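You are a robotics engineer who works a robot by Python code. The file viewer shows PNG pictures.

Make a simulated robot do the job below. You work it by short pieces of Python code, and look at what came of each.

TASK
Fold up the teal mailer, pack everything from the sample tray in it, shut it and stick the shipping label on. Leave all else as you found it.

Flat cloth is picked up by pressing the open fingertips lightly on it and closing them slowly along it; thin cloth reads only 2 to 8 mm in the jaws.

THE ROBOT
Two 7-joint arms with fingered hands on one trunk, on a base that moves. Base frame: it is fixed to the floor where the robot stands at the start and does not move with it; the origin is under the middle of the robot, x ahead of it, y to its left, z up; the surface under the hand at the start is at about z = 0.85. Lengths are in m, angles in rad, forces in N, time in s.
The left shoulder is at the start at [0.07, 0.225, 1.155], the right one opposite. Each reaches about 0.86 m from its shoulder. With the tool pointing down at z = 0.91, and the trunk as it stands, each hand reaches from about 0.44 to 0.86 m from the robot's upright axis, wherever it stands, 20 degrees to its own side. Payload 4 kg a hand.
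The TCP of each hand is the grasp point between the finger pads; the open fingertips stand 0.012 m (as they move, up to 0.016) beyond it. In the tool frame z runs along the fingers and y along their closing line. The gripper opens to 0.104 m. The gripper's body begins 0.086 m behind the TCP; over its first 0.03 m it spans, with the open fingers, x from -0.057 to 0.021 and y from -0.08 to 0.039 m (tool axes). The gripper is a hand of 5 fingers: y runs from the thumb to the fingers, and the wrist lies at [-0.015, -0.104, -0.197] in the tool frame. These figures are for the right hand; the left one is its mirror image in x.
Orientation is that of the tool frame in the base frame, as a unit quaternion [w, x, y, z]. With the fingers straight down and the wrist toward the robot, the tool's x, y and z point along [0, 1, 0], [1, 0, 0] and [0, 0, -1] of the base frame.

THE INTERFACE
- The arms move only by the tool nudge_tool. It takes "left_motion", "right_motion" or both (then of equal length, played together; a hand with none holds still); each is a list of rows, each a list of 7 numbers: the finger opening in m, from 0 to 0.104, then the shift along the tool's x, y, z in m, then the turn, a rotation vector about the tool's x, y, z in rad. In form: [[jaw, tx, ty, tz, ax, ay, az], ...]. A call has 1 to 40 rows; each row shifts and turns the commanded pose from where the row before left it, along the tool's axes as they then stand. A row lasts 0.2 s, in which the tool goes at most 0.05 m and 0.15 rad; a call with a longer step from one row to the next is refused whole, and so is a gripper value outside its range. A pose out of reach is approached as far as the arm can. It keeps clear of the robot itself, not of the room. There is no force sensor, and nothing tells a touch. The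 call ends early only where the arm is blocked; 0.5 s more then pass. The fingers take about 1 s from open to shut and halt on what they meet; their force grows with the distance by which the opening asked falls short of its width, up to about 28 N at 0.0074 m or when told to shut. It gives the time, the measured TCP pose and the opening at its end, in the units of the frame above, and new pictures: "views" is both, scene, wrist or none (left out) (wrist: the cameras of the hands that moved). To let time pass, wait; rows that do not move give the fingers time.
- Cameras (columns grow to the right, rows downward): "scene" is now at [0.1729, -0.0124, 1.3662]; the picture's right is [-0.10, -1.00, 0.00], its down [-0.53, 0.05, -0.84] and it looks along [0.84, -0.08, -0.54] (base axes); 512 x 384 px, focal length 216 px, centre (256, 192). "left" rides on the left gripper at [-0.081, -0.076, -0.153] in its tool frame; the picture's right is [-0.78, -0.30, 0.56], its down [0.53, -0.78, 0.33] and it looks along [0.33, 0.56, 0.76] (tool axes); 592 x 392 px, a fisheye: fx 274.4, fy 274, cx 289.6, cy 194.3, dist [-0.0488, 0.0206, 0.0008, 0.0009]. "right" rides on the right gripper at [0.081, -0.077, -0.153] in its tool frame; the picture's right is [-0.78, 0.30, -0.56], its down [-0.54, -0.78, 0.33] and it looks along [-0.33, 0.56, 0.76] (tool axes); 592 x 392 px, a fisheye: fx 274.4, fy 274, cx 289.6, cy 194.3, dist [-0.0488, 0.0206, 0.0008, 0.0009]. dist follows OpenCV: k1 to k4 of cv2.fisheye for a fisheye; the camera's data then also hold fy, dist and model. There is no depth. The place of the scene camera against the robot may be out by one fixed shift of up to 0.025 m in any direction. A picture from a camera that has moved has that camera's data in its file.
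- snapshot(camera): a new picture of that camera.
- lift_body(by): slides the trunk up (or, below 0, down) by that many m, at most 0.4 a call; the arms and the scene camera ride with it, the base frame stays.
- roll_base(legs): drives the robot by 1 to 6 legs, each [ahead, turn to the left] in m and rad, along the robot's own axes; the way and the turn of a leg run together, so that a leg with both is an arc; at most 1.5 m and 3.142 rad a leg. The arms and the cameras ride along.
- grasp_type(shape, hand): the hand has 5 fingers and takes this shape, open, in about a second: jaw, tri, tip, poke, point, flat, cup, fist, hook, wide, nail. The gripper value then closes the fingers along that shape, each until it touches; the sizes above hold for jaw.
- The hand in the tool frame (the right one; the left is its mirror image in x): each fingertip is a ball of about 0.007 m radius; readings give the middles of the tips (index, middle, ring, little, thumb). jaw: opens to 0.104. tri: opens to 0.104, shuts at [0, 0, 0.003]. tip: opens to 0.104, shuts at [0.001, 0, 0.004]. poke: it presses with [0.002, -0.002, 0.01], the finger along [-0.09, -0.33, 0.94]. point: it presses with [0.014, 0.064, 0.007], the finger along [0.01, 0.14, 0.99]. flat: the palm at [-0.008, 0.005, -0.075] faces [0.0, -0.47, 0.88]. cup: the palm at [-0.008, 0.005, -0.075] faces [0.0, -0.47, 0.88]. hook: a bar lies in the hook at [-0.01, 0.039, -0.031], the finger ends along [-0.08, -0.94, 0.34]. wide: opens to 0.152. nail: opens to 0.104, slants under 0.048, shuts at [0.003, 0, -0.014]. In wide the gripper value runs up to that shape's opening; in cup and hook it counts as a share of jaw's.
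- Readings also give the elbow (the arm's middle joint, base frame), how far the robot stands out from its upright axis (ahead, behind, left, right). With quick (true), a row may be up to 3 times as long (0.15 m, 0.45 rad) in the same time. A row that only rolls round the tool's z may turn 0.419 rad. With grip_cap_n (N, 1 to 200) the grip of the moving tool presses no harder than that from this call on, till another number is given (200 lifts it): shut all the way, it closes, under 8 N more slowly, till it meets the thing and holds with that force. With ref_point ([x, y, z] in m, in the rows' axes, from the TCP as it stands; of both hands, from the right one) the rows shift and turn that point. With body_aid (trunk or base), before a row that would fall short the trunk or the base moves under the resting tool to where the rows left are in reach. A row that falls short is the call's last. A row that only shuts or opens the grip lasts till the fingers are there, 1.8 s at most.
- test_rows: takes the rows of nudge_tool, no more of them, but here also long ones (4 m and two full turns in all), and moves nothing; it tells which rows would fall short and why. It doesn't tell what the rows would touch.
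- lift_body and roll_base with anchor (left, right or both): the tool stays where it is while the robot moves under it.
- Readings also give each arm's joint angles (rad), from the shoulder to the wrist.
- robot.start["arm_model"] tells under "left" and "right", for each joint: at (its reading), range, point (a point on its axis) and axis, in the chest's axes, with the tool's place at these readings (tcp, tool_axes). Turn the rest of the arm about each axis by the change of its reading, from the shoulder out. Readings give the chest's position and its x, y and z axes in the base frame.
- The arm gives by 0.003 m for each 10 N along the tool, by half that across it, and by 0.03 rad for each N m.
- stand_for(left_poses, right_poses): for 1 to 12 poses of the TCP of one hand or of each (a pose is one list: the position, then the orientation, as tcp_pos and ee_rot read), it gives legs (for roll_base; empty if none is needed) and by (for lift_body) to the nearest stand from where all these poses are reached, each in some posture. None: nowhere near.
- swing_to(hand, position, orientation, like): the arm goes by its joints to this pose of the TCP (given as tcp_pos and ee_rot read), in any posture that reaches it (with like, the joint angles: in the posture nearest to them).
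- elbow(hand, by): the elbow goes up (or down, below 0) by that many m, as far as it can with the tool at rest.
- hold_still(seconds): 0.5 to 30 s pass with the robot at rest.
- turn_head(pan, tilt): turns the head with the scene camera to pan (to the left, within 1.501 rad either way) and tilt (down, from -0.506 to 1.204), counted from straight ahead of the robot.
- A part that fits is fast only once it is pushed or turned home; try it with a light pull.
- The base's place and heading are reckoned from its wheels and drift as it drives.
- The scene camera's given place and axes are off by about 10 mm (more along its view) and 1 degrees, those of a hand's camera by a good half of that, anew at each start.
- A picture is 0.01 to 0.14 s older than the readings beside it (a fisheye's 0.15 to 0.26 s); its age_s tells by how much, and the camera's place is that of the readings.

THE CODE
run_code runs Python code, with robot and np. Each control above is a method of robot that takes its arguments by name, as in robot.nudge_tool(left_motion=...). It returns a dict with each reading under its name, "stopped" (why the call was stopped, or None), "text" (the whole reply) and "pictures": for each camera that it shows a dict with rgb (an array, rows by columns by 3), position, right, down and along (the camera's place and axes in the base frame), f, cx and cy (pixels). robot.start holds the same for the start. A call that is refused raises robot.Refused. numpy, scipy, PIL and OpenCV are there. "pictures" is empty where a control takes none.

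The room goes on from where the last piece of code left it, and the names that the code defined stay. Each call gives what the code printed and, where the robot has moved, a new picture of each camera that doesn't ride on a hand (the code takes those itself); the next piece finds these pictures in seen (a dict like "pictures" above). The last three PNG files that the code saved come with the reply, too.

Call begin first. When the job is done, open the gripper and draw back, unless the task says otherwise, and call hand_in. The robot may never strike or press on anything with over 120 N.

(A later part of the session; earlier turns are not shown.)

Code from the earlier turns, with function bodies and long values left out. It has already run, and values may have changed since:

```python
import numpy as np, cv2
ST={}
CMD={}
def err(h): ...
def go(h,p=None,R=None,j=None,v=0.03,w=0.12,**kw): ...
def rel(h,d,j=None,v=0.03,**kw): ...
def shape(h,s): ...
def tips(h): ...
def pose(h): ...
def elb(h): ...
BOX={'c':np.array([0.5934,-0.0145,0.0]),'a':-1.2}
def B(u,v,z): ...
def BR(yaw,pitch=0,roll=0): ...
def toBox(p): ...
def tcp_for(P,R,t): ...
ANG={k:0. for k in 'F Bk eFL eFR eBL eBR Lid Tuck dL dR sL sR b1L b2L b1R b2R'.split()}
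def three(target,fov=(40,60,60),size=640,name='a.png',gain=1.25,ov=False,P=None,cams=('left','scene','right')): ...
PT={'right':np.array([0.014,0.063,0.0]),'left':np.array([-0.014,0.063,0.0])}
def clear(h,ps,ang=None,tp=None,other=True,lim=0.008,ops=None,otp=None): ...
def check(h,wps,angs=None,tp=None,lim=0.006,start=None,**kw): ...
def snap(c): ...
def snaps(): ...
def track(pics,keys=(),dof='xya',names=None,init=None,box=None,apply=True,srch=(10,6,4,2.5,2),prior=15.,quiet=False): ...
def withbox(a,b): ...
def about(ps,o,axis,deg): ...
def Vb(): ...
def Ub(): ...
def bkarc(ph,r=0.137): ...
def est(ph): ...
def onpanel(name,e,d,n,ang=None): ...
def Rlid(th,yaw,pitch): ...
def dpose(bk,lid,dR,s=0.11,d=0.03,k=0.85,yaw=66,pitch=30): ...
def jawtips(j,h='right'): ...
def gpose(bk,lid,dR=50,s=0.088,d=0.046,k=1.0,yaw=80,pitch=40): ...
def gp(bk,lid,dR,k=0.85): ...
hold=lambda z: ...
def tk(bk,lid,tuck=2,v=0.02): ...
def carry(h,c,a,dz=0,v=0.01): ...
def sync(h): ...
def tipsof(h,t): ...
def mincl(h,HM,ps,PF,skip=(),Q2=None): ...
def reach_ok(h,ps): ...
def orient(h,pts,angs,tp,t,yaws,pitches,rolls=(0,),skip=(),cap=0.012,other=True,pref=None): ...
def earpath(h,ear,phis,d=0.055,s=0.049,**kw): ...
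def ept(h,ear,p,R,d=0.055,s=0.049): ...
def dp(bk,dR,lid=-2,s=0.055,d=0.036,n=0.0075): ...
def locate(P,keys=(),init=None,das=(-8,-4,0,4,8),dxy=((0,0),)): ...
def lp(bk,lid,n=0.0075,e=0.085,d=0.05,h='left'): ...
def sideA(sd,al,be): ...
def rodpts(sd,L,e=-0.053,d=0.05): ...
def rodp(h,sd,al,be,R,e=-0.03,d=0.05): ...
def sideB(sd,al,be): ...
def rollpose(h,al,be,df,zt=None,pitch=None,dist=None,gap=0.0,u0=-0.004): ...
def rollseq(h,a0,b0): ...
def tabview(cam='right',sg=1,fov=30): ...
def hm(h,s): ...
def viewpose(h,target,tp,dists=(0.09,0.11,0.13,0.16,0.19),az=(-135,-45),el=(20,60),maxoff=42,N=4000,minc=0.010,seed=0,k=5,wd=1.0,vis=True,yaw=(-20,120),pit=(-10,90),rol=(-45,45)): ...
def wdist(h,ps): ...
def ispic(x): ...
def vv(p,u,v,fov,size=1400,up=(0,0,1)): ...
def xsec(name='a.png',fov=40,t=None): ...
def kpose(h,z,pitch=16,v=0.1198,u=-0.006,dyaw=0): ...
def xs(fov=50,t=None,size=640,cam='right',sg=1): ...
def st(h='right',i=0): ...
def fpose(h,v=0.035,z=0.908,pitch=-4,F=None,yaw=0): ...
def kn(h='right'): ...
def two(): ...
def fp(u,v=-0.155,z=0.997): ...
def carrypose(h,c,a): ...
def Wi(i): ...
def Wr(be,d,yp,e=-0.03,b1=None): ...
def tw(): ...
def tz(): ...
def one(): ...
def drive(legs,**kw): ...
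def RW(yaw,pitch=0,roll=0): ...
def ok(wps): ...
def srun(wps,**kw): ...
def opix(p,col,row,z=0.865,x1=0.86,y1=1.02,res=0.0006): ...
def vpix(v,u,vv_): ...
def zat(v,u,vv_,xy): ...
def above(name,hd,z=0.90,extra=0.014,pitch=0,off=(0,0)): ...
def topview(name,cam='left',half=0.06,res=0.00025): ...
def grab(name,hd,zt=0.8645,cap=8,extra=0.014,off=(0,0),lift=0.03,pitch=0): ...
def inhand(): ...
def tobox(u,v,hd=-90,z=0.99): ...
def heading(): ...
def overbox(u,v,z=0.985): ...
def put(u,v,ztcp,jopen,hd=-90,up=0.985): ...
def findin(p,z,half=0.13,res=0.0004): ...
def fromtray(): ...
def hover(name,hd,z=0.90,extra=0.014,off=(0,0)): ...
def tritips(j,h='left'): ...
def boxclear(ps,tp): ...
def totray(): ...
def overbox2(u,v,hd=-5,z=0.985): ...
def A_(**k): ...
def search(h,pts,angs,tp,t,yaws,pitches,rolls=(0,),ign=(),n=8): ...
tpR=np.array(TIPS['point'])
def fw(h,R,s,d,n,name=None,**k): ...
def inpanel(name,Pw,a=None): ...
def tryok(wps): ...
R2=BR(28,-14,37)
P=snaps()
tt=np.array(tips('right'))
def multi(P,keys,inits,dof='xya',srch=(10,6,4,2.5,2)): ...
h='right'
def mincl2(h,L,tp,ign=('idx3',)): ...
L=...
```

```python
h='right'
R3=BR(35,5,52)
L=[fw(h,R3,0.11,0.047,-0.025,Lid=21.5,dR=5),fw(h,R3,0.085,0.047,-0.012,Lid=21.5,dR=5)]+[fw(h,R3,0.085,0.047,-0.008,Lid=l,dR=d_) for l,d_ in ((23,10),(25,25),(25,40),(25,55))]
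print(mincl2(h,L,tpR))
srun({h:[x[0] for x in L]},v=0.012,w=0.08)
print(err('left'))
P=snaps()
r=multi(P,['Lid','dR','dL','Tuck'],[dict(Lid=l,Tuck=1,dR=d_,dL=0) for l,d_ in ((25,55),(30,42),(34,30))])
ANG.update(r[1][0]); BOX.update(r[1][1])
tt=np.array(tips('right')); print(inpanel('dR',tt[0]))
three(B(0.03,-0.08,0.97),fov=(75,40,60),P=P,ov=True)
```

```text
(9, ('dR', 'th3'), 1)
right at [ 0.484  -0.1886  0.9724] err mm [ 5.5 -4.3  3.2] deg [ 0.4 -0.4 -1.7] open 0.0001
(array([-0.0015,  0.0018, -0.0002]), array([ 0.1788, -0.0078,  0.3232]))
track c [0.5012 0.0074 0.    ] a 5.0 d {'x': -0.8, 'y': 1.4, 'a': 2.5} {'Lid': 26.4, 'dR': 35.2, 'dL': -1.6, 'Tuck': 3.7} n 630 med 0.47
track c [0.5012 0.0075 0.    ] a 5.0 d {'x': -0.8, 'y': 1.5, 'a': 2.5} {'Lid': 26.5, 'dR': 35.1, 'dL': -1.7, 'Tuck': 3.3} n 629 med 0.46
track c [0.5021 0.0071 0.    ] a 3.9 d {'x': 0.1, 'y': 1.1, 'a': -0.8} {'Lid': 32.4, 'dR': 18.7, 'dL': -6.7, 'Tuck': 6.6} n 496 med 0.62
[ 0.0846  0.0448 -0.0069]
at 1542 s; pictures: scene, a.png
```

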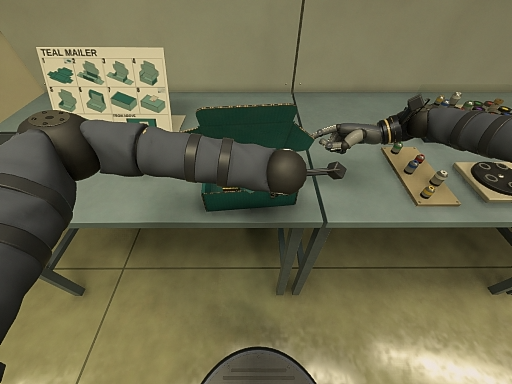

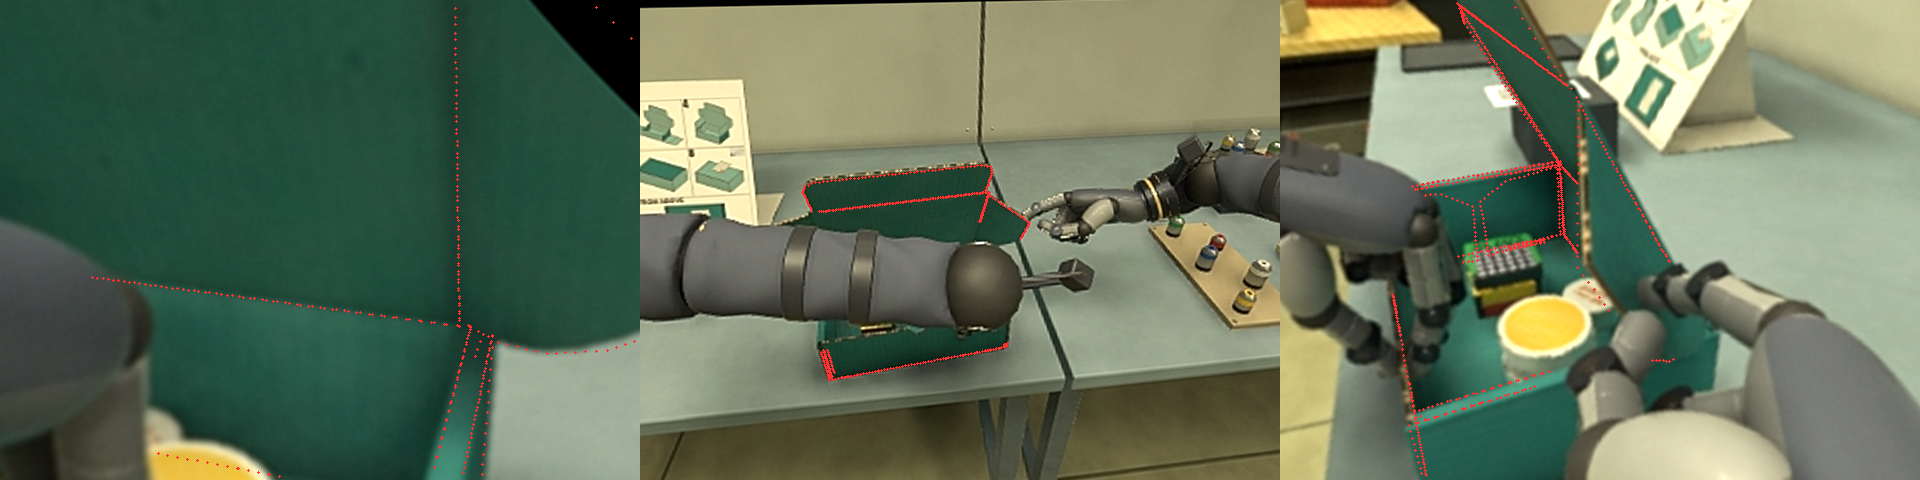

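```python
print(np.round(ST['right_joint angles'],2), elb('right'), ST['right hand out of reach, approached as far as the arm can'], ST['stopped'])
p_,R_=pose('right'); print(np.round((tt-p_)@R_,4)[0])
three(B(0.07,-0.118,0.93),fov=(14,12,18),P=P,ov=False)
```

```text
[ 1.64  0.79 -1.99  1.18 -0.14  1.02  2.51] [ 0.2103 -0.465   1.1665] row 20 (row 20: the arm is stretched; short by 0.01 m and 0.0 rad) None
[ 0.0125  0.0685 -0.002 ]
at 1542 s; pictures: a.png
```

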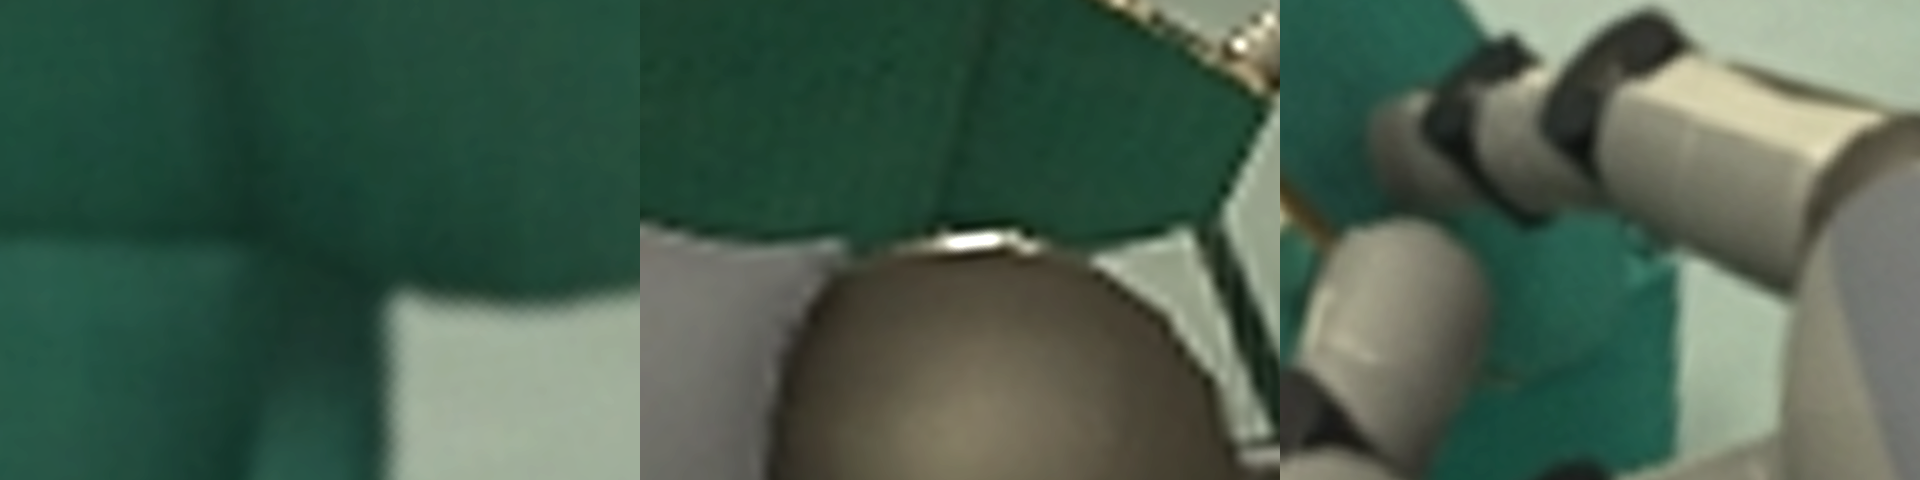

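```python
h='right'
def defl(h):
    p_,R_=pose(h); t=(np.array(tips(h))[0]-p_)@R_; return np.round((t-np.array([0.014*(1 if h=='right' else -1),0.0621,-0.0006]))*1000,1)
for l,d_ in ((20,46),(17,52),(15,60)):
    w,a=fw(h,R3,0.085,0.047,-0.008,Lid=l,dR=d_)
    srun({h:[w]},v=0.008,w=0.08); print(defl(h))
P=snaps()
r=multi(P,['Lid','dR','dL','Tuck'],[dict(Lid=l,Tuck=1,dR=d_,dL=0) for l,d_ in ((15,58),(20,50),(24,40))])
ANG.update(r[1][0]); BOX.update(r[1][1])
tt=np.array(tips('right')); print(inpanel('dR',tt[0]))
three(B(0.03,-0.08,0.97),fov=(75,40,60),P=P,ov=True)
```

```text
right at [ 0.4929 -0.1877  0.9769] err mm [ 2.  -1.3 -0.1] deg [ 0.  -0.1 -1. ] open 0.0961
[ 0.1 -5.8  2.9]
right at [ 0.4924 -0.1854  0.9785] err mm [ 1.7 -2.1 -0.2] deg [-0.   0.  -0.8] open 0.0961
[-1.5 -2.7  2.1]
right at [ 0.491  -0.1811  0.9795] err mm [ 2.6 -2.4  0.1] deg [-0.  -0.2 -0.9] open 0.0961
[-0.8 -0.3  0.5]
track c [0.5006 0.008  0.    ] a 4.4 d {'x': -0.6, 'y': 0.5, 'a': -1.8} {'Lid': 15.8, 'dR': 57.0, 'dL': 8.2, 'Tuck': 5.0} n 493 med 0.58
track c [0.4997 0.0083 0.    ] a 4.9 d {'x': -1.6, 'y': 0.8, 'a': -0.2} {'Lid': 25.0, 'dR': 37.1, 'dL': -0.6, 'Tuck': -28.8} n 590 med 0.50
track c [0.5    0.0081 0.    ] a 4.9 d {'x': -1.3, 'y': 0.6, 'a': -0.2} {'Lid': 25.4, 'dR': 37.2, 'dL': -0.7, 'Tuck': 4.1} n 635 med 0.48
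[ 0.0879  0.0394 -0.0074]
at 1544 s; pictures: scene, a.png
```

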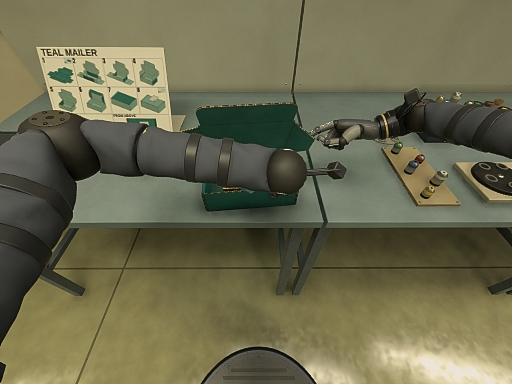

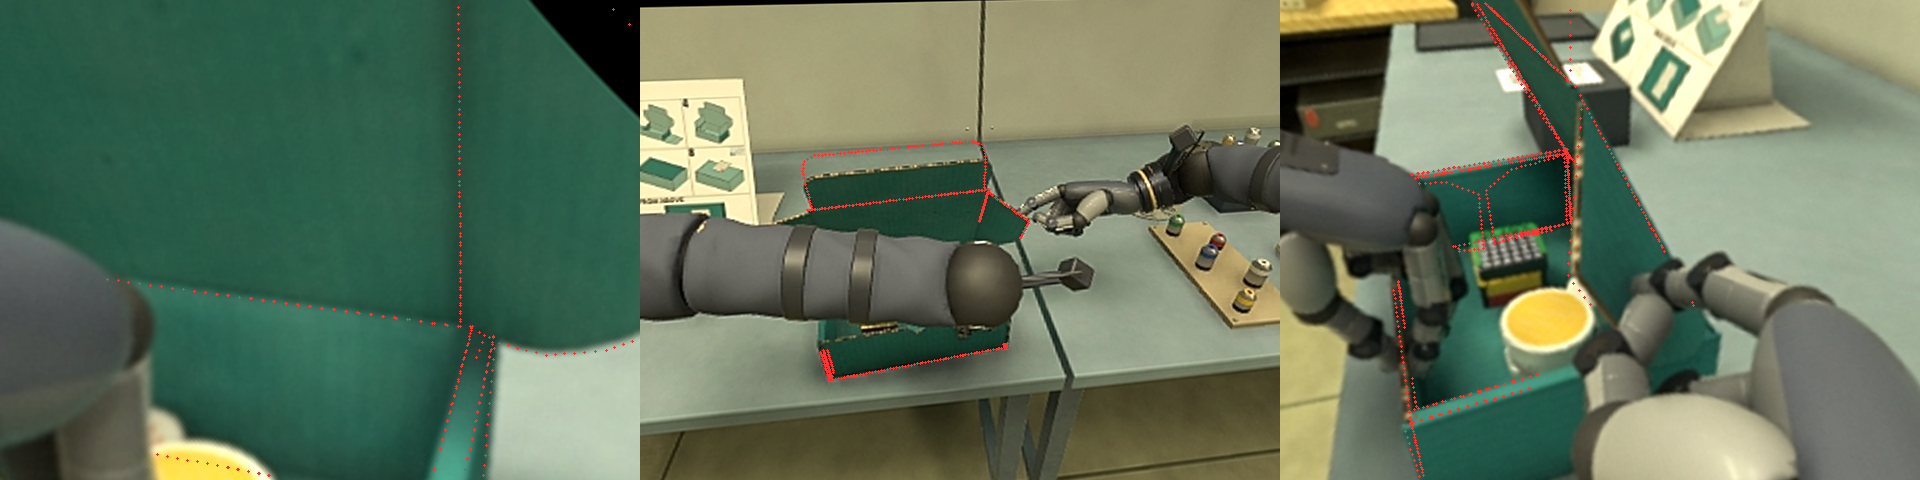

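```python
h='right'
ANG.update(Lid=25,dR=37,Tuck=3)
L=[fw(h,R3,0.088,0.042,-0.012,Lid=24,dR=25),fw(h,R3,0.09,0.048,-0.016,Lid=21,dR=10),fw(h,R3,0.10,0.095,-0.016,Lid=21,dR=10)]
srun({h:[x[0] for x in L]},v=0.015,w=0.08)
P=snaps()
r=multi(P,['Lid','dR','dL','Tuck'],[dict(Lid=l,Tuck=2,dR=d_,dL=0) for l,d_ in ((21,12),(23,18))])
ANG.update(r[0][0]); BOX.update(r[0][1])
print(toBox(onpanel('Lid',0.1,0.13,0.009)),toBox(onpanel('Lid',-0.1,0.13,0.009)))
angs=[A_(Lid=l) for l in (21,0,-24)]
pts=[onpanel('dR',0.135,-0.006,0.009,A_(Lid=l,dR=0)) for l in (21,0,-24)]
o=search(h,pts,angs,tpR,PT[h],(0,15,30,45),(10,30,50),(0,25,50),ign=('idx3',),n=16)
```

```text
right at [ 0.5134 -0.2413  0.9998] err mm [ 0.9  0.5 -0.7] deg [-0.2 -0.  -0.1] open 0.0002
track c [0.501  0.0053 0.    ] a 5.1 d {'x': 1.3, 'y': -3.0, 'a': 0.6} {'Lid': 21.5, 'dR': 14.0, 'dL': -0.9, 'Tuck': 1.2} n 704 med 0.48
track c [0.501  0.0053 0.    ] a 5.0 d {'x': 1.4, 'y': -3.0, 'a': 0.2} {'Lid': 21.8, 'dR': 13.1, 'dL': -0.5, 'Tuck': 0.2} n 689 med 0.51
[0.0175 0.1    1.041 ] [ 0.0175 -0.1     1.041 ]
(0, 15, 30, 25, ('dR', 'idx2'), 0.388, 0.488)
(-1, 45, 30, 0, ('Lid', 'idx2'), 0.431, 0.531)
(-2, 0, 30, 50, ('OTHER', 'cam'), 0.395, 0.492)
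(-3, 0, 10, 25, ('Lid', 'idx2'), 0.377, 0.48)
(-3, 30, 30, 25, ('dR', 'idx2'), 0.446, 0.545)
(-4, 0, 10, 0, ('Lid', 'idx2'), 0.379, 0.481)
(-4, 15, 10, 0, ('Lid', 'idx2'), 0.388, 0.492)
(-5, 0, 10, 50, ('dR', 'idx2'), 0.396, 0.497)
(-5, 15, 10, 25, ('dR', 'idx2'), 0.417, 0.519)
(-5, 15, 30, 50, ('dR', 'idx2'), 0.453, 0.549)
(-5, 30, 10, 0, ('Lid', 'idx2'), 0.417, 0.52)
(-6, 45, 10, 0, ('Lid', 'idx2'), 0.458, 0.561)
(-6, 45, 30, 25, ('dR', 'idx2'), 0.511, 0.609)
(-7, 30, 10, 25, ('dR', 'idx2'), 0.469, 0.57)
(-7, 45, 50, 0, ('dR', 'ring1'), 0.437, 0.533)
(-8, 15, 10, 50, ('dR', 'idx2'), 0.455, 0.554)
at 1546 s; pictures: scene
```

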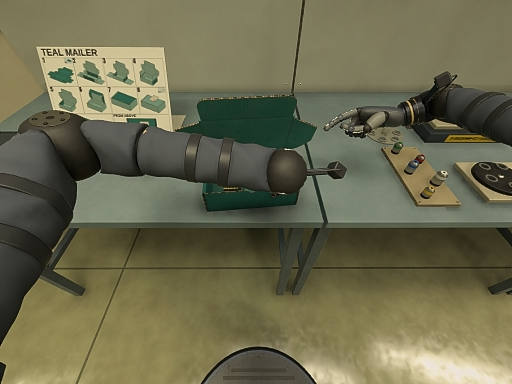

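```python
def frame(name,a):
    o=np.array(onpanel(name,0,0,0,a)); return o,np.array(onpanel(name,1,0,0,a))-o,np.array(onpanel(name,0,1,0,a))-o,np.array(onpanel(name,0,0,1,a))-o
def tpose(h,lid,tk_,beta=60,e=-0.082,d=0.04,back=0.0,lead=0,**k):
    a=A_(Lid=lid,Tuck=tk_,**k); o,eh,dh,nh=frame('Tuck',a)
    Pp=o+e*eh+d*dh
    o2,eh,dh,nh=frame('Tuck',A_(Lid=lid,Tuck=tk_+lead))
    sg=1 if h=='right' else -1
    y=-nh; z=-np.cos(np.radians(beta))*dh+sg*np.sin(np.radians(beta))*np.array(Vb()); x=np.cross(y,z)
    R=np.column_stack([x,y,z])
    return (tcp_for(Pp-back*z,R,[0,0,0.004]),R),a
h='right'
print(np.round(frame('Tuck',ANG),3))
path=[(21.5,1),(14,20),(5,40),(-4,60),(-13,80),(-20,95),(-24,105),(-13,95),(-3,84)]
for beta in (45,60,75,90):
    L=[]
    for bk in (0.07,0.0):
        ps,a=tpose(h,21.5,1,beta,back=bk); L.append(((ps[0],ps[1],0.04),a))
    m0=mincl2(h,L,tritips(0.04,h),ign=())
    L2=[]
    for l,t_ in path:
        ps,a=tpose(h,l,t_,beta); L2.append(((ps[0],ps[1],0.0),a))
    m1=mincl2(h,L2,tritips(0.003,h),ign=('idx3','mid3','th3'))
    print(beta,m0,m1,[wdist(h,x[0][:2])[0] for x in L2[::2]],tryok({h:[x[0] for x in L+L2]}))
```

```text
[[ 0.517  0.007  1.067]
 [-0.089  0.996  0.   ]
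 [-0.41  -0.037  0.911]
 [-0.908 -0.081 -0.412]]
45 (8, ('Tuck', 'ring2'), 1) (-16, ('OTHER', 'cam'), 4) [0.406, 0.419, 0.477, 0.534, 0.478] ok
60 (8, ('Tuck', 'ring1'), 1) (8, ('Tuck', 'ring1'), 0) [0.428, 0.457, 0.524, 0.579, 0.524] ok
75 (5, ('Tuck', 'ring2'), 1) (1, ('dR', 'palm'), 6) [0.454, 0.501, 0.576, 0.63, 0.575] ok
90 (0, ('Tuck', 'ring2'), 1) (-6, ('dR', 'lit2'), 6) [0.484, 0.547, 0.628, 0.682, 0.627]  row 8, 9, 10 (row 8: the arm is stretched; short by 0.013 m and 0.105 rad; another posture of the arm
at 1546 s; pictures: scene
```

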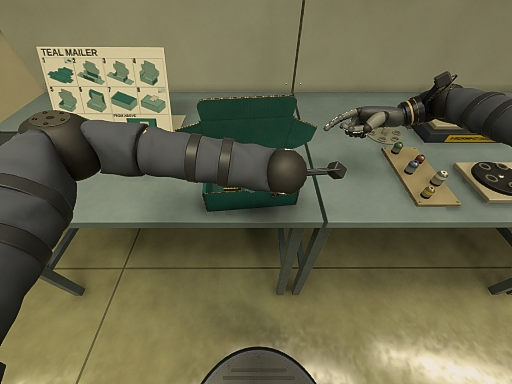

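```python
h='right'; beta=63
L2=[((lambda ps:(ps[0],ps[1],0.0))(tpose(h,l,t_,beta)[0]),tpose(h,l,t_,beta)[1]) for l,t_ in path]
for i,x in enumerate(L2): print(path[i],[c for c in clear(h,x[0][:2],x[1],tritips(0.003,h),lim=0.03) if c[0] not in('Tuck',)])
rel(h,[-0.01,-0.03,0.05],v=0.03)
shape(h,'tri')
ps,a=tpose(h,21.5,1,beta,back=0.07)
print(check(h,[(ps[0],ps[1],0.045)],tp=tritips(0.08,h)))
srun({h:[(ps[0],ps[1],0.045)]},v=0.03)
P=snaps()
r=multi(P,['Lid','dR','dL','Tuck'],[dict(Lid=21.5,Tuck=1,dR=14,dL=0)])
ANG.update(r[0][0]); BOX.update(r[0][1])
three(onpanel('Tuck',-0.09,0.03,0),fov=(75,40,50),P=P,ov=True)
```

```text
(21.5, 1) [('Lid', 'mid3', 25), ('Lid', 'ring1', 24), ('Lid', 'ring2', 25), ('Lid', 'lit1', 27), ('Lid', 'lit2', 28), ('dR', 'ring1', 29), ('dR', 'lit1', 30)]
(14, 20) [('Lid', 'mid3', 25), ('Lid', 'ring1', 24), ('Lid', 'ring2', 25), ('Lid', 'lit1', 27), ('Lid', 'lit2', 28), ('dR', 'ring1', 30), ('dR', 'lit1', 30)]
(5, 40) [('Lid', 'mid3', 25), ('Lid', 'ring1', 24), ('Lid', 'ring2', 25), ('Lid', 'lit1', 28), ('Lid', 'lit2', 29), ('dR', 'ring1', 30), ('dR', 'lit1', 29), ('dR', 'lit2', 29)]
(-4, 60) [('Lid', 'mid3', 26), ('Lid', 'ring1', 25), ('Lid', 'ring2', 26), ('Lid', 'lit1', 28), ('Lid', 'lit2', 29), ('dR', 'ring1', 30), ('dR', 'ring2', 29), ('dR', 'lit1', 27), ('dR', 'lit2', 26), ('dR', 'lit3', 27), ('OTHER', 'cam', 27)]
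(-13, 80) [('Lid', 'mid3', 26), ('Lid', 'ring1', 25), ('Lid', 'ring2', 26), ('Lid', 'lit1', 28), ('Lid', 'lit2', 29), ('dR', 'ring1', 28), ('dR', 'ring2', 26), ('dR', 'ring3', 27), ('dR', 'lit1', 25), ('dR', 'lit2', 20), ('dR', 'lit3', 21), ('dR', 'palm', 29), ('OTHER', 'cam', 30)]
(-20, 95) [('Lid', 'mid3', 26), ('Lid', 'ring1', 25), ('Lid', 'ring2', 26), ('Lid', 'lit1', 28), ('Lid', 'lit2', 29), ('dR', 'ring1', 26), ('dR', 'ring2', 22), ('dR', 'ring3', 23), ('dR', 'lit1', 21), ('dR', 'lit2', 15), ('dR', 'lit3', 16), ('dR', 'palm', 21)]
(-24, 105) [('Lid', 'mid3', 26), ('Lid', 'ring1', 25), ('Lid', 'ring2', 26), ('Lid', 'ring3', 29), ('Lid', 'lit1', 28), ('Lid', 'lit2', 29), ('Lid', 'th3', 29), ('dR', 'ring1', 25), ('dR', 'ring2', 19), ('dR', 'ring3', 20), ('dR', 'palm', 15), ('dR', 'lit1', 19), ('dR', 'lit2', 12), ('dR', 'lit3', 13), ('dR', 'wrist', 27)]
(-13, 95) [('Lid', 'mid3', 26), ('Lid', 'ring1', 25), ('Lid', 'ring2', 26), ('Lid', 'lit1', 28), ('Lid', 'lit2', 29), ('dR', 'ring1', 26), ('dR', 'ring2', 22), ('dR', 'ring3', 23), ('dR', 'lit1', 21), ('dR', 'lit2', 15), ('dR', 'lit3', 16), ('dR', 'palm', 21)]
(-3, 84) [('Lid', 'mid3', 26), ('Lid', 'ring1', 25), ('Lid', 'ring2', 26), ('Lid', 'lit1', 28), ('Lid', 'lit2', 29), ('dR', 'ring1', 28), ('dR', 'ring2', 25), ('dR', 'ring3', 26), ('dR', 'lit1', 24), ('dR', 'lit2', 19), ('dR', 'lit3', 20), ('dR', 'palm', 27), ('OTHER', 'cam', 27)]
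right at [ 0.5015 -0.2715  1.0492] err mm [-1.   0.3 -1.3] deg [-0.2  0.  -0.1] open 0.0002
None
right at [ 0.5003 -0.1439  1.133 ] err mm [ 0.1 -0.6 -0.7] deg [-0.1 -0.   0.1] open 0.0419
track c [0.4968 0.0035 0.    ] a 4.8 d {'x': -4.2, 'y': -1.8, 'a': -1.0} {'Lid': 21.0, 'dR': 10.8, 'dL': -0.3, 'Tuck': 1.3} n 609 med 0.43
at 1551 s; pictures: scene, a.png
```

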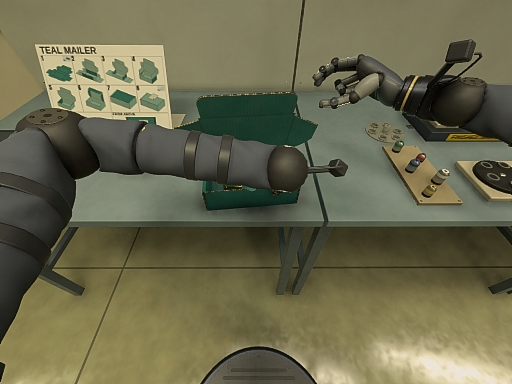

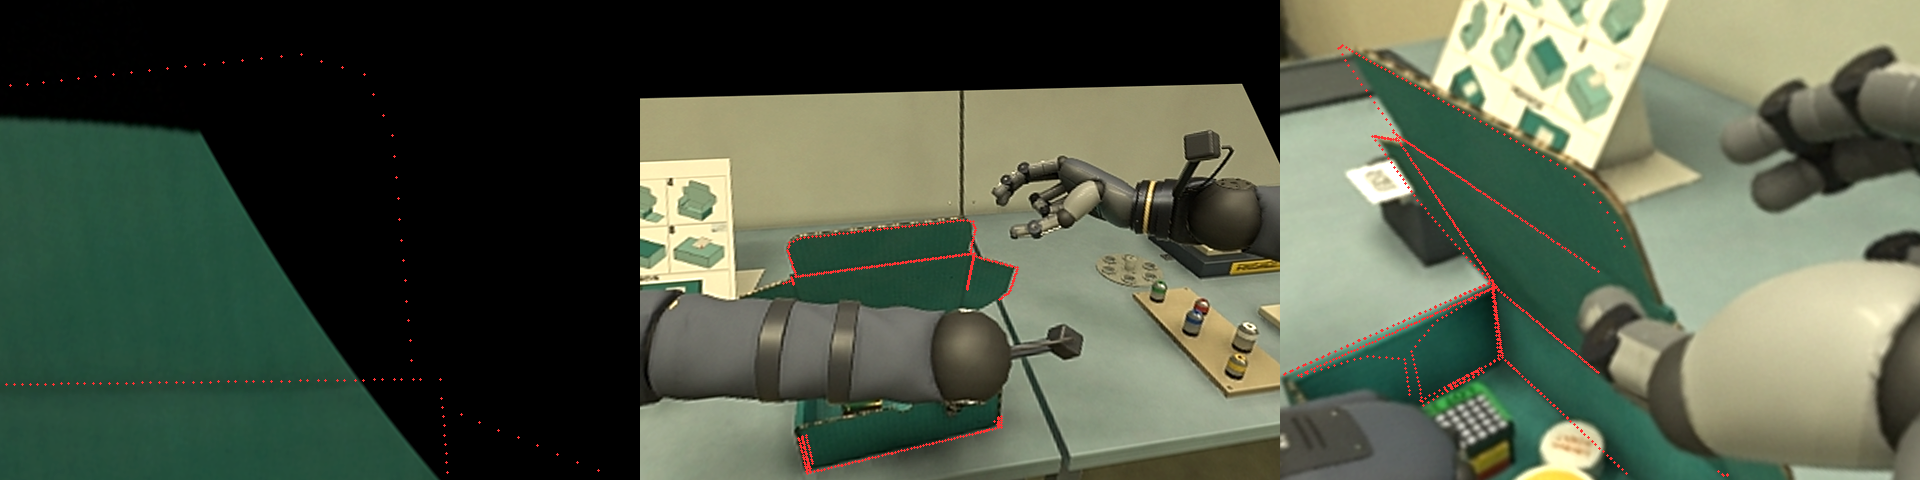

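```python
h='right'
BOX['c']=np.array([0.499,0.0045,0]); BOX['a']=4.9; ANG.update(Lid=21.3,dR=13,Tuck=1,dL=0)
ps,a=tpose(h,21.3,1,beta)
srun({h:[(ps[0],ps[1],0.045)]},v=0.02)
go(h,j=0.016,grip_cap_n=26,quiet=True)
go(h,j=0.0,grip_cap_n=26)
P=snaps()
tt=np.array(tips(h)); print([inpanel('Tuck',tt[i]) for i in (0,1,4)])
three(onpanel('Tuck',-0.08,0.03,0),fov=(75,30,40),P=P,ov=True)
```

```text
right at [ 0.508  -0.08    1.1032] err mm [ 2.   0.8 -1.8] deg [-0.1 -0.2 -0.2] open 0.0441
right at [ 0.5072 -0.0792  1.1048] err mm [ 1.1  1.5 -0.2] deg [ 0.  -0.2  0. ] open 0.0
[array([-0.0775,  0.046 , -0.0082]), array([-0.0863,  0.0275, -0.0082]), array([-0.0819,  0.0388,  0.004 ])]
at 1555 s; pictures: scene, a.png
```

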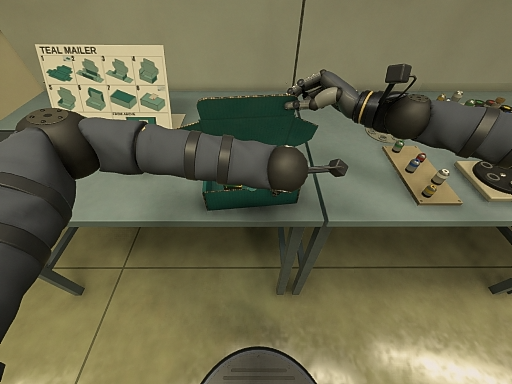

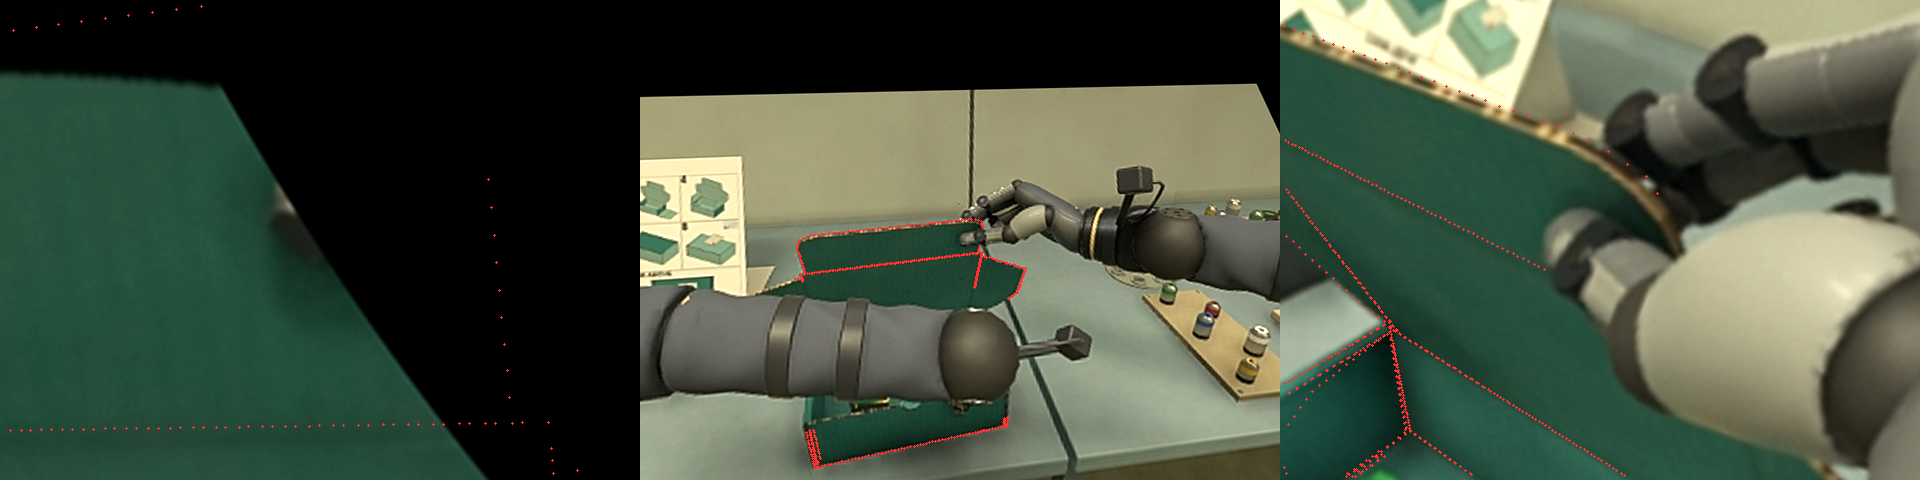

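```python
h='right'
W_=[]
for l,t_,ld in ((19,12,8),(14,28,10),(6,45,10),(-3,62,10)):
    ps,a=tpose(h,l,t_,beta,lead=ld); W_.append((ps[0],ps[1],0.0))
srun({h:W_},v=0.012,w=0.05)
print(err('left'))
P=snaps()
r=multi(P,['Lid','dR','dL','Tuck'],[dict(Lid=l,Tuck=t_,dR=13,dL=0) for l,t_ in ((-3,62),(2,50))])
ANG.update(r[0][0]); BOX.update(r[0][1])
tt=np.array(tips(h)); print([inpanel('Tuck',tt[i]) for i in (0,1,4)])
three(B(0.05,-0.03,1.0),fov=(85,50,85),P=P,ov=True)
```

```text
right at [ 0.5474 -0.0772  1.1045] err mm [-2.5 -0.1  5.4] deg [ 0.2 -0.3  0.2] open 0.0
(array([-0.0005,  0.0002,  0.0007]), array([-0.1171, -0.2051,  0.1475]))
track c [0.504  0.0063 0.    ] a 5.4 d {'x': 5.0, 'y': 1.8, 'a': 1.7} {'Lid': 3.0, 'dR': 13.3, 'dL': -1.8, 'Tuck': 40.7} n 519 med 0.45
track c [0.5041 0.0063 0.    ] a 5.4 d {'x': 5.1, 'y': 1.8, 'a': 1.6} {'Lid': 3.0, 'dR': 13.4, 'dL': -1.6, 'Tuck': 40.5} n 522 med 0.45
[array([-0.0794,  0.0483, -0.0085]), array([-0.0911,  0.0304, -0.0047]), array([-0.0835,  0.0407,  0.0045])]
at 1559 s; pictures: scene, a.png
```

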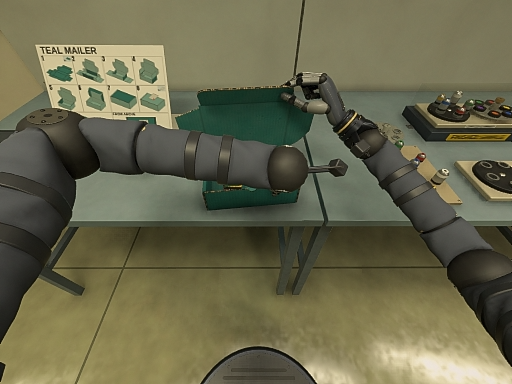

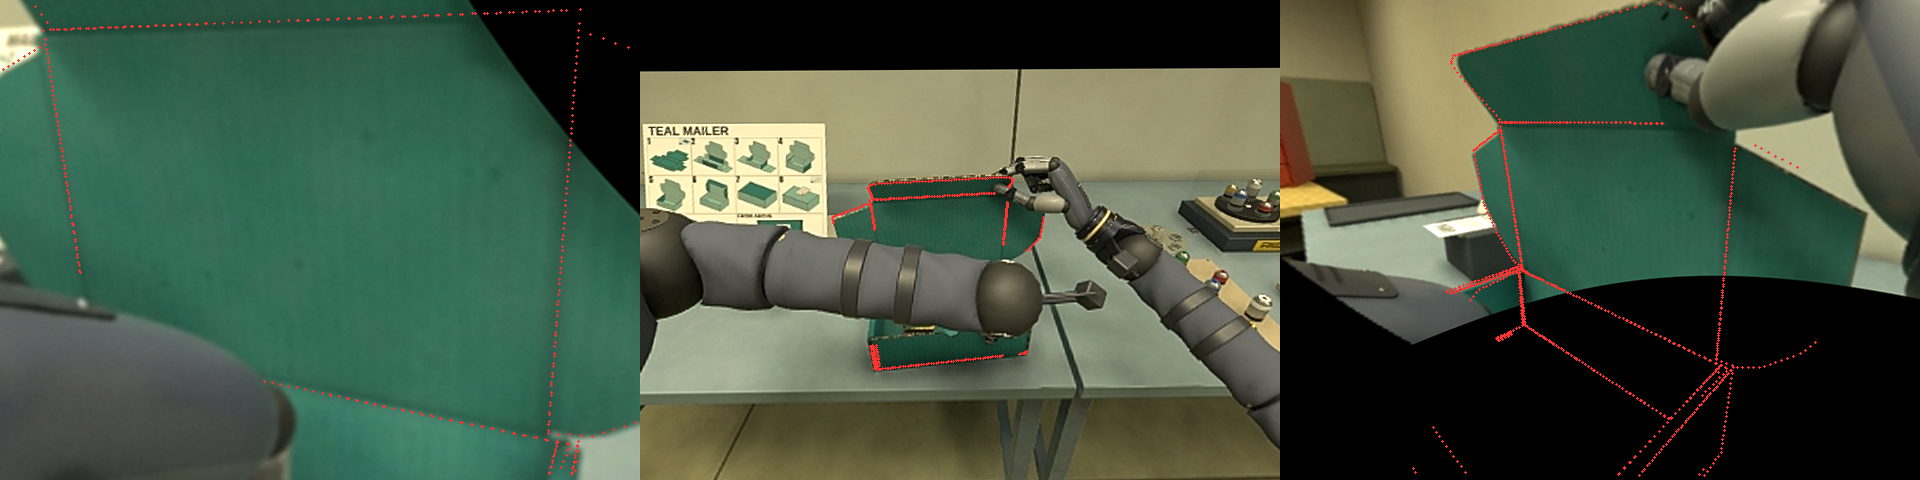

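```python
h='right'
BOX['c']=np.array([0.502,0.0055,0]); BOX['a']=5.2
W_=[]
for l,t_,ld in ((-9,75,0),(-16,88,-3),(-21,96,-5)):
    ps,a=tpose(h,l,t_,beta,lead=ld); W_.append((ps[0],ps[1],0.0))
srun({h:W_},v=0.010,w=0.05)
print(err('left'), elb(h))
P=snaps()
r=multi(P,['Lid','dR','dL','Tuck'],[dict(Lid=l,Tuck=t_,dR=13,dL=0) for l,t_ in ((-20,88),(-16,75))])
ANG.update(r[0][0]); BOX.update(r[0][1])
tt=np.array(tips(h)); print([inpanel('Tuck',tt[i]) for i in (0,1,4)])
three(B(0.07,-0.03,1.0),fov=(85,50,85),P=P,ov=True)
```

```text
right at [ 0.5958 -0.0711  1.0816] err mm [-0.8  0.7  1.5] deg [ 0.  -0.2  0. ] open 0.0
(array([-0.0005,  0.0001,  0.0005]), array([-0.132 , -0.0475,  0.0633])) [ 0.2145 -0.3513  0.968 ]
track c [0.5047 0.0065 0.    ] a 5.5 d {'x': 2.7, 'y': 1.0, 'a': 0.9} {'Lid': -19.9, 'dR': 9.7, 'dL': -2.1, 'Tuck': 98.5} n 580 med 0.41
track c [0.5034 0.0062 0.    ] a 5.3 d {'x': 1.4, 'y': 0.7, 'a': 0.5} {'Lid': -19.5, 'dR': 3.2, 'dL': -3.2, 'Tuck': 83.0} n 521 med 0.44
[array([-0.0787,  0.0476, -0.0091]), array([-0.0857,  0.0328, -0.0102]), array([-0.0859,  0.0398,  0.003 ])]
at 1561 s; pictures: scene, a.png
```

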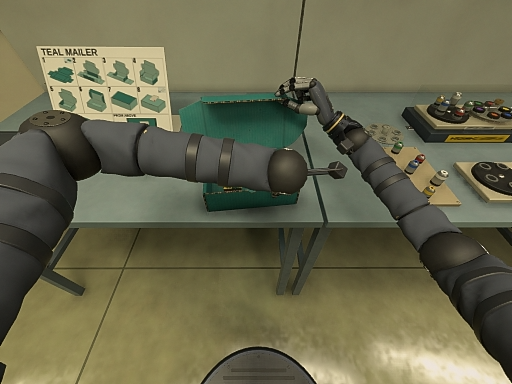

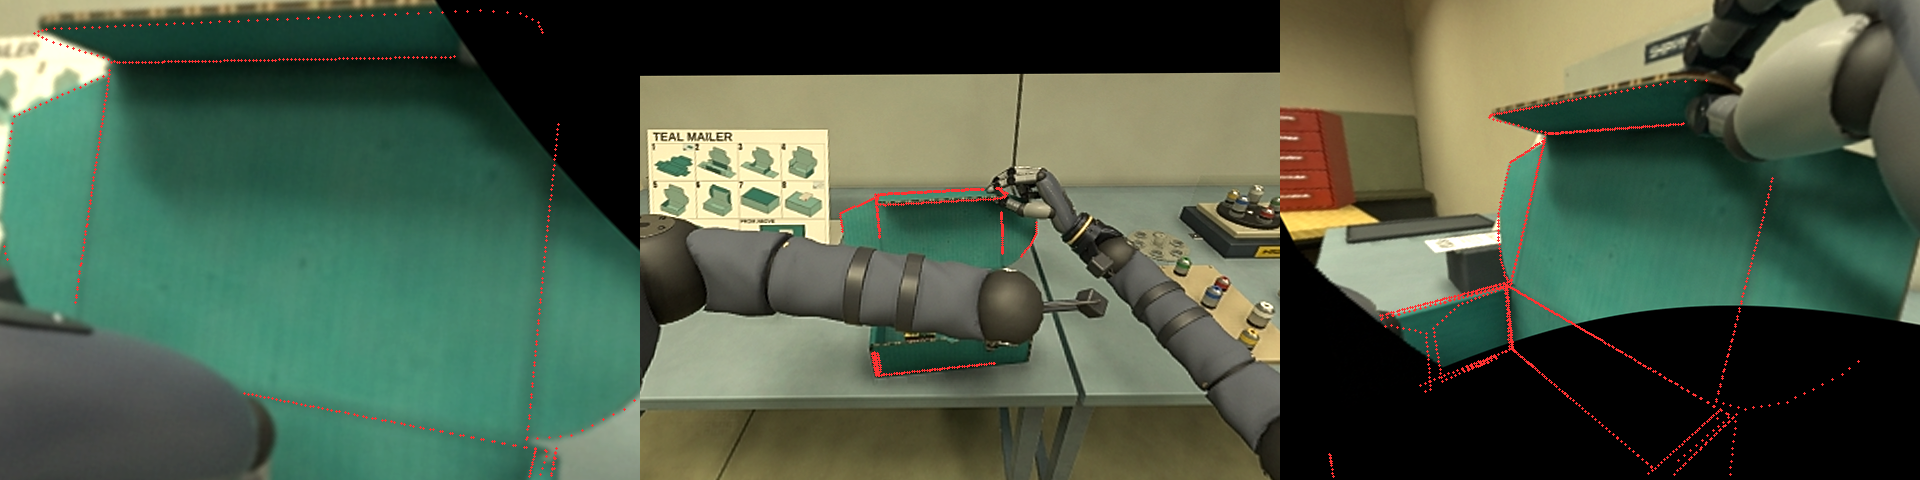

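```python
h='right'
W_=[]
for l,t_,ld in ((-25,104,-5),(-15,93,-3),(-5,82,0)):
    ps,a=tpose(h,l,t_,beta,lead=ld); W_.append((ps[0],ps[1],0.0))
srun({h:W_},v=0.010,w=0.05)
go(h,j=0.045)
ps,a=tpose(h,-5,82,beta,back=0.065)
srun({h:[(ps[0],ps[1],0.045)]},v=0.02)
P=snaps()
r=multi(P,['Lid','dR','dL','Tuck'],[dict(Lid=l,Tuck=t_,dR=13,dL=0) for l,t_ in ((-3,80),(2,72),(-6,86))])
ANG.update(r[0][0]); BOX.update(r[0][1])
three(B(0.07,-0.03,1.0),fov=(85,50,85),P=P,ov=True)
```

```text
right at [ 0.5588 -0.0756  1.0857] err mm [ 1.5 -1.2 -1.2] deg [-0.   0.2 -0.3] open 0.0
right at [ 0.5587 -0.0758  1.0861] err mm [ 1.3 -1.4 -0.8] deg [-0.1 -0.  -0.1] open 0.0455
right at [ 0.5338 -0.1338  1.0913] err mm [-0.4  1.  -1.4] deg [-0.2 -0.3 -0.2] open 0.0455
track c [0.4999 0.0051 0.    ] a 5.5 d {'x': -4.8, 'y': -1.4, 'a': 0.0} {'Lid': -7.6, 'dR': 6.4, 'dL': -2.3, 'Tuck': 73.1} n 607 med 0.43
track c [0.4999 0.0051 0.    ] a 5.5 d {'x': -4.8, 'y': -1.4, 'a': 0.1} {'Lid': -7.6, 'dR': 6.4, 'dL': -2.3, 'Tuck': 73.1} n 607 med 0.42
track c [0.4999 0.0051 0.    ] a 5.5 d {'x': -4.8, 'y': -1.4, 'a': 0.0} {'Lid': -7.6, 'dR': 6.4, 'dL': -2.3, 'Tuck': 73.1} n 606 med 0.43
at 1566 s; pictures: scene, a.png
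```

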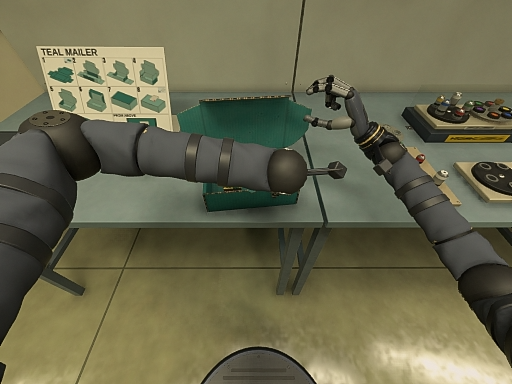

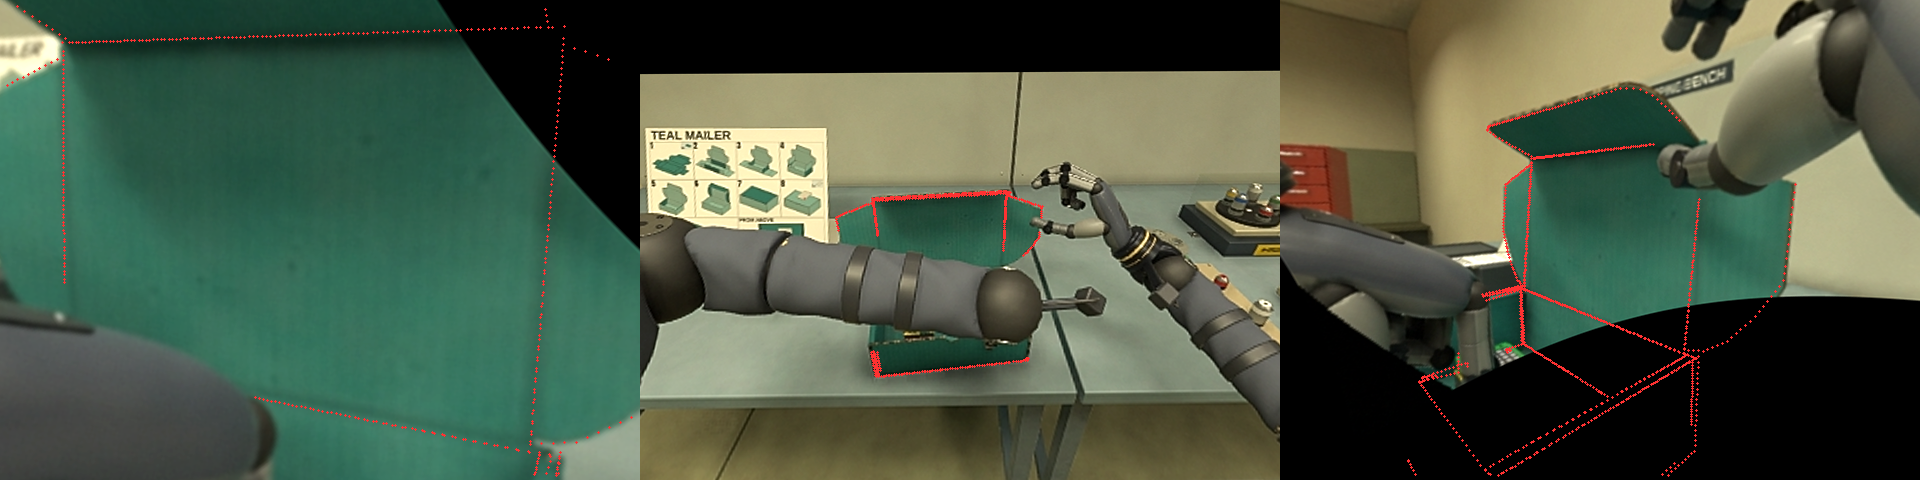

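```python
h='right'
BOX['c']=np.array([0.501,0.0053,0]); BOX['a']=5.4; ANG.update(Lid=-7,dR=9,Tuck=73,dL=-2)
R3=BR(28,0,55)
p_,R_=CMD[h][0].copy(),CMD[h][1].copy()
w1=(p_-0.07*np.array(Vb())+[0,0,0.01],R_,0.045)
wo,a=fw(h,R3,0.10,0.13,-0.022,Lid=-7,dR=5)
print(check(h,[w1,(wo[0],wo[1],0.045)],tp=tritips(0.045,h)))
srun({h:[w1,(wo[0],wo[1],0.045)]},v=0.03,w=0.1)
shape(h,'point')
L=[fw(h,R3,0.075,0.09,-0.018,Lid=-7,dR=7),fw(h,R3,0.072,0.048,-0.014,Lid=-7,dR=9)]+[fw(h,R3,0.072,0.048,-0.008,Lid=l,dR=d_) for l,d_ in ((-3,15),(3,28),(6,42),(6,56),(5,70),(4,80),(3,88))]
print(mincl2(h,L,tpR),tryok({h:[x[0] for x in L]}),elb(h))
```

```text
None
Traceback (most recent call last):
  File "code265", line 8, in <module>
    srun({h:[w1,(wo[0],wo[1],0.045)]},v=0.03,w=0.1)
    ~~~~^^^^^^^^^^^^^^^^^^^^^^^^^^^^^^^^^^^^^^^^^^^
  File "code201", line 5, in srun
    def srun(wps,**kw): ok(wps); return run(wps,**kw)
                        ~~^^^^^
  File "code201", line 4, in ok
    if bad: raise RuntimeError(bad[0][:260])
            ^^^^^^^^^^^^^^^^^^^^^^^^^^^^^^^^
RuntimeError: right hand would fall short: row 2 (row 2: the arm is stretched; short by 0.008 m and 0.087 rad; no clear posture reaches the last pose from here; it does with the base 0.1 m ahead and 0.0 to the left; it does with the tool turned by [0.122, -0.279, -0.436] ra
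at 1566 s; pictures: scene
```

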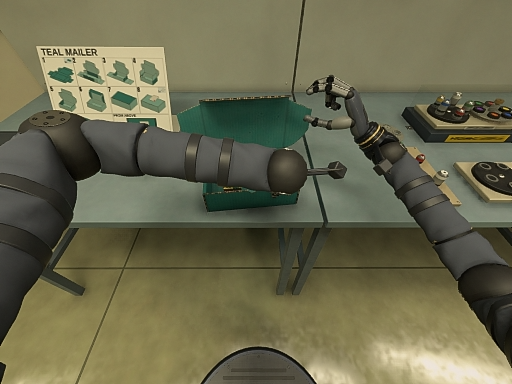

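```python
h='right'
R3=BR(16,0,58)
wo,a=fw(h,R3,0.09,0.115,-0.016,Lid=-7,dR=7)
print(wdist(h,wo[:2]))
print(check(h,[w1,(wo[0],wo[1],0.045)],tp=tritips(0.045,h)))
srun({h:[w1,(wo[0],wo[1],0.045)]},v=0.03,w=0.1)
shape(h,'point')
L=[fw(h,R3,0.075,0.09,-0.016,Lid=-7,dR=7),fw(h,R3,0.072,0.048,-0.014,Lid=-7,dR=9)]+[fw(h,R3,0.072,0.048,-0.008,Lid=l,dR=d_) for l,d_ in ((-3,15),(3,28),(6,42),(6,56),(5,70),(4,80),(3,88))]
print(mincl2(h,L,tpR),tryok({h:[x[0] for x in L]}),elb(h))
```

```text
(0.593, array([ 0.552, -0.208, -0.059]))
None
right at [ 0.5535 -0.2439  1.0022] err mm [ 0.3 -0.4 -0.3] deg [-0.3 -0.   0. ] open 0.0455
(6, ('dR', 'idx2'), 2) ok [ 0.2072 -0.4529  1.111 ]
at 1571 s; pictures: scene
```

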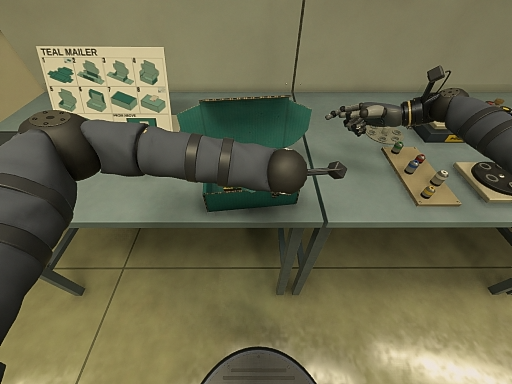

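```python
h='right'
srun({h:[x[0] for x in L[:6]]},v=0.012,w=0.08); print(defl(h),err('left'))
P=snaps()
r=multi(P,['Lid','dR','dL','Tuck'],[dict(Lid=l,Tuck=73,dR=d_,dL=-2) for l,d_ in ((6,55),(10,45),(2,62))])
ANG.update(r[0][0]); BOX.update(r[0][1])
tt=np.array(tips('right')); print(inpanel('dR',tt[0]))
three(B(0.05,-0.08,0.99),fov=(75,40,60),P=P,ov=True)
```

```text
right at [ 0.4921 -0.1672  0.9791] err mm [ 1.2 -0.8 -0.6] deg [-0.4 -0.3 -0.2] open 0.0958
[-0.4  0.1  0.1] (array([-0.0012,  0.0015,  0.001 ]), array([0.0961, 0.0641, 0.1577]))
track c [0.4986 0.005  0.    ] a 5.9 d {'x': -2.4, 'y': -0.3, 'a': 1.6} {'Lid': 8.3, 'dR': 51.1, 'dL': -1.4, 'Tuck': 67.6} n 736 med 0.47
track c [0.4986 0.005  0.    ] a 5.9 d {'x': -2.4, 'y': -0.3, 'a': 1.6} {'Lid': 8.3, 'dR': 51.1, 'dL': -1.5, 'Tuck': 67.6} n 738 med 0.47
track c [0.4985 0.005  0.    ] a 5.9 d {'x': -2.5, 'y': -0.3, 'a': 1.6} {'Lid': 8.3, 'dR': 51.2, 'dL': -1.5, 'Tuck': 67.6} n 737 med 0.49
[ 0.0724  0.0462 -0.0085]
at 1575 s; pictures: scene, a.png
```

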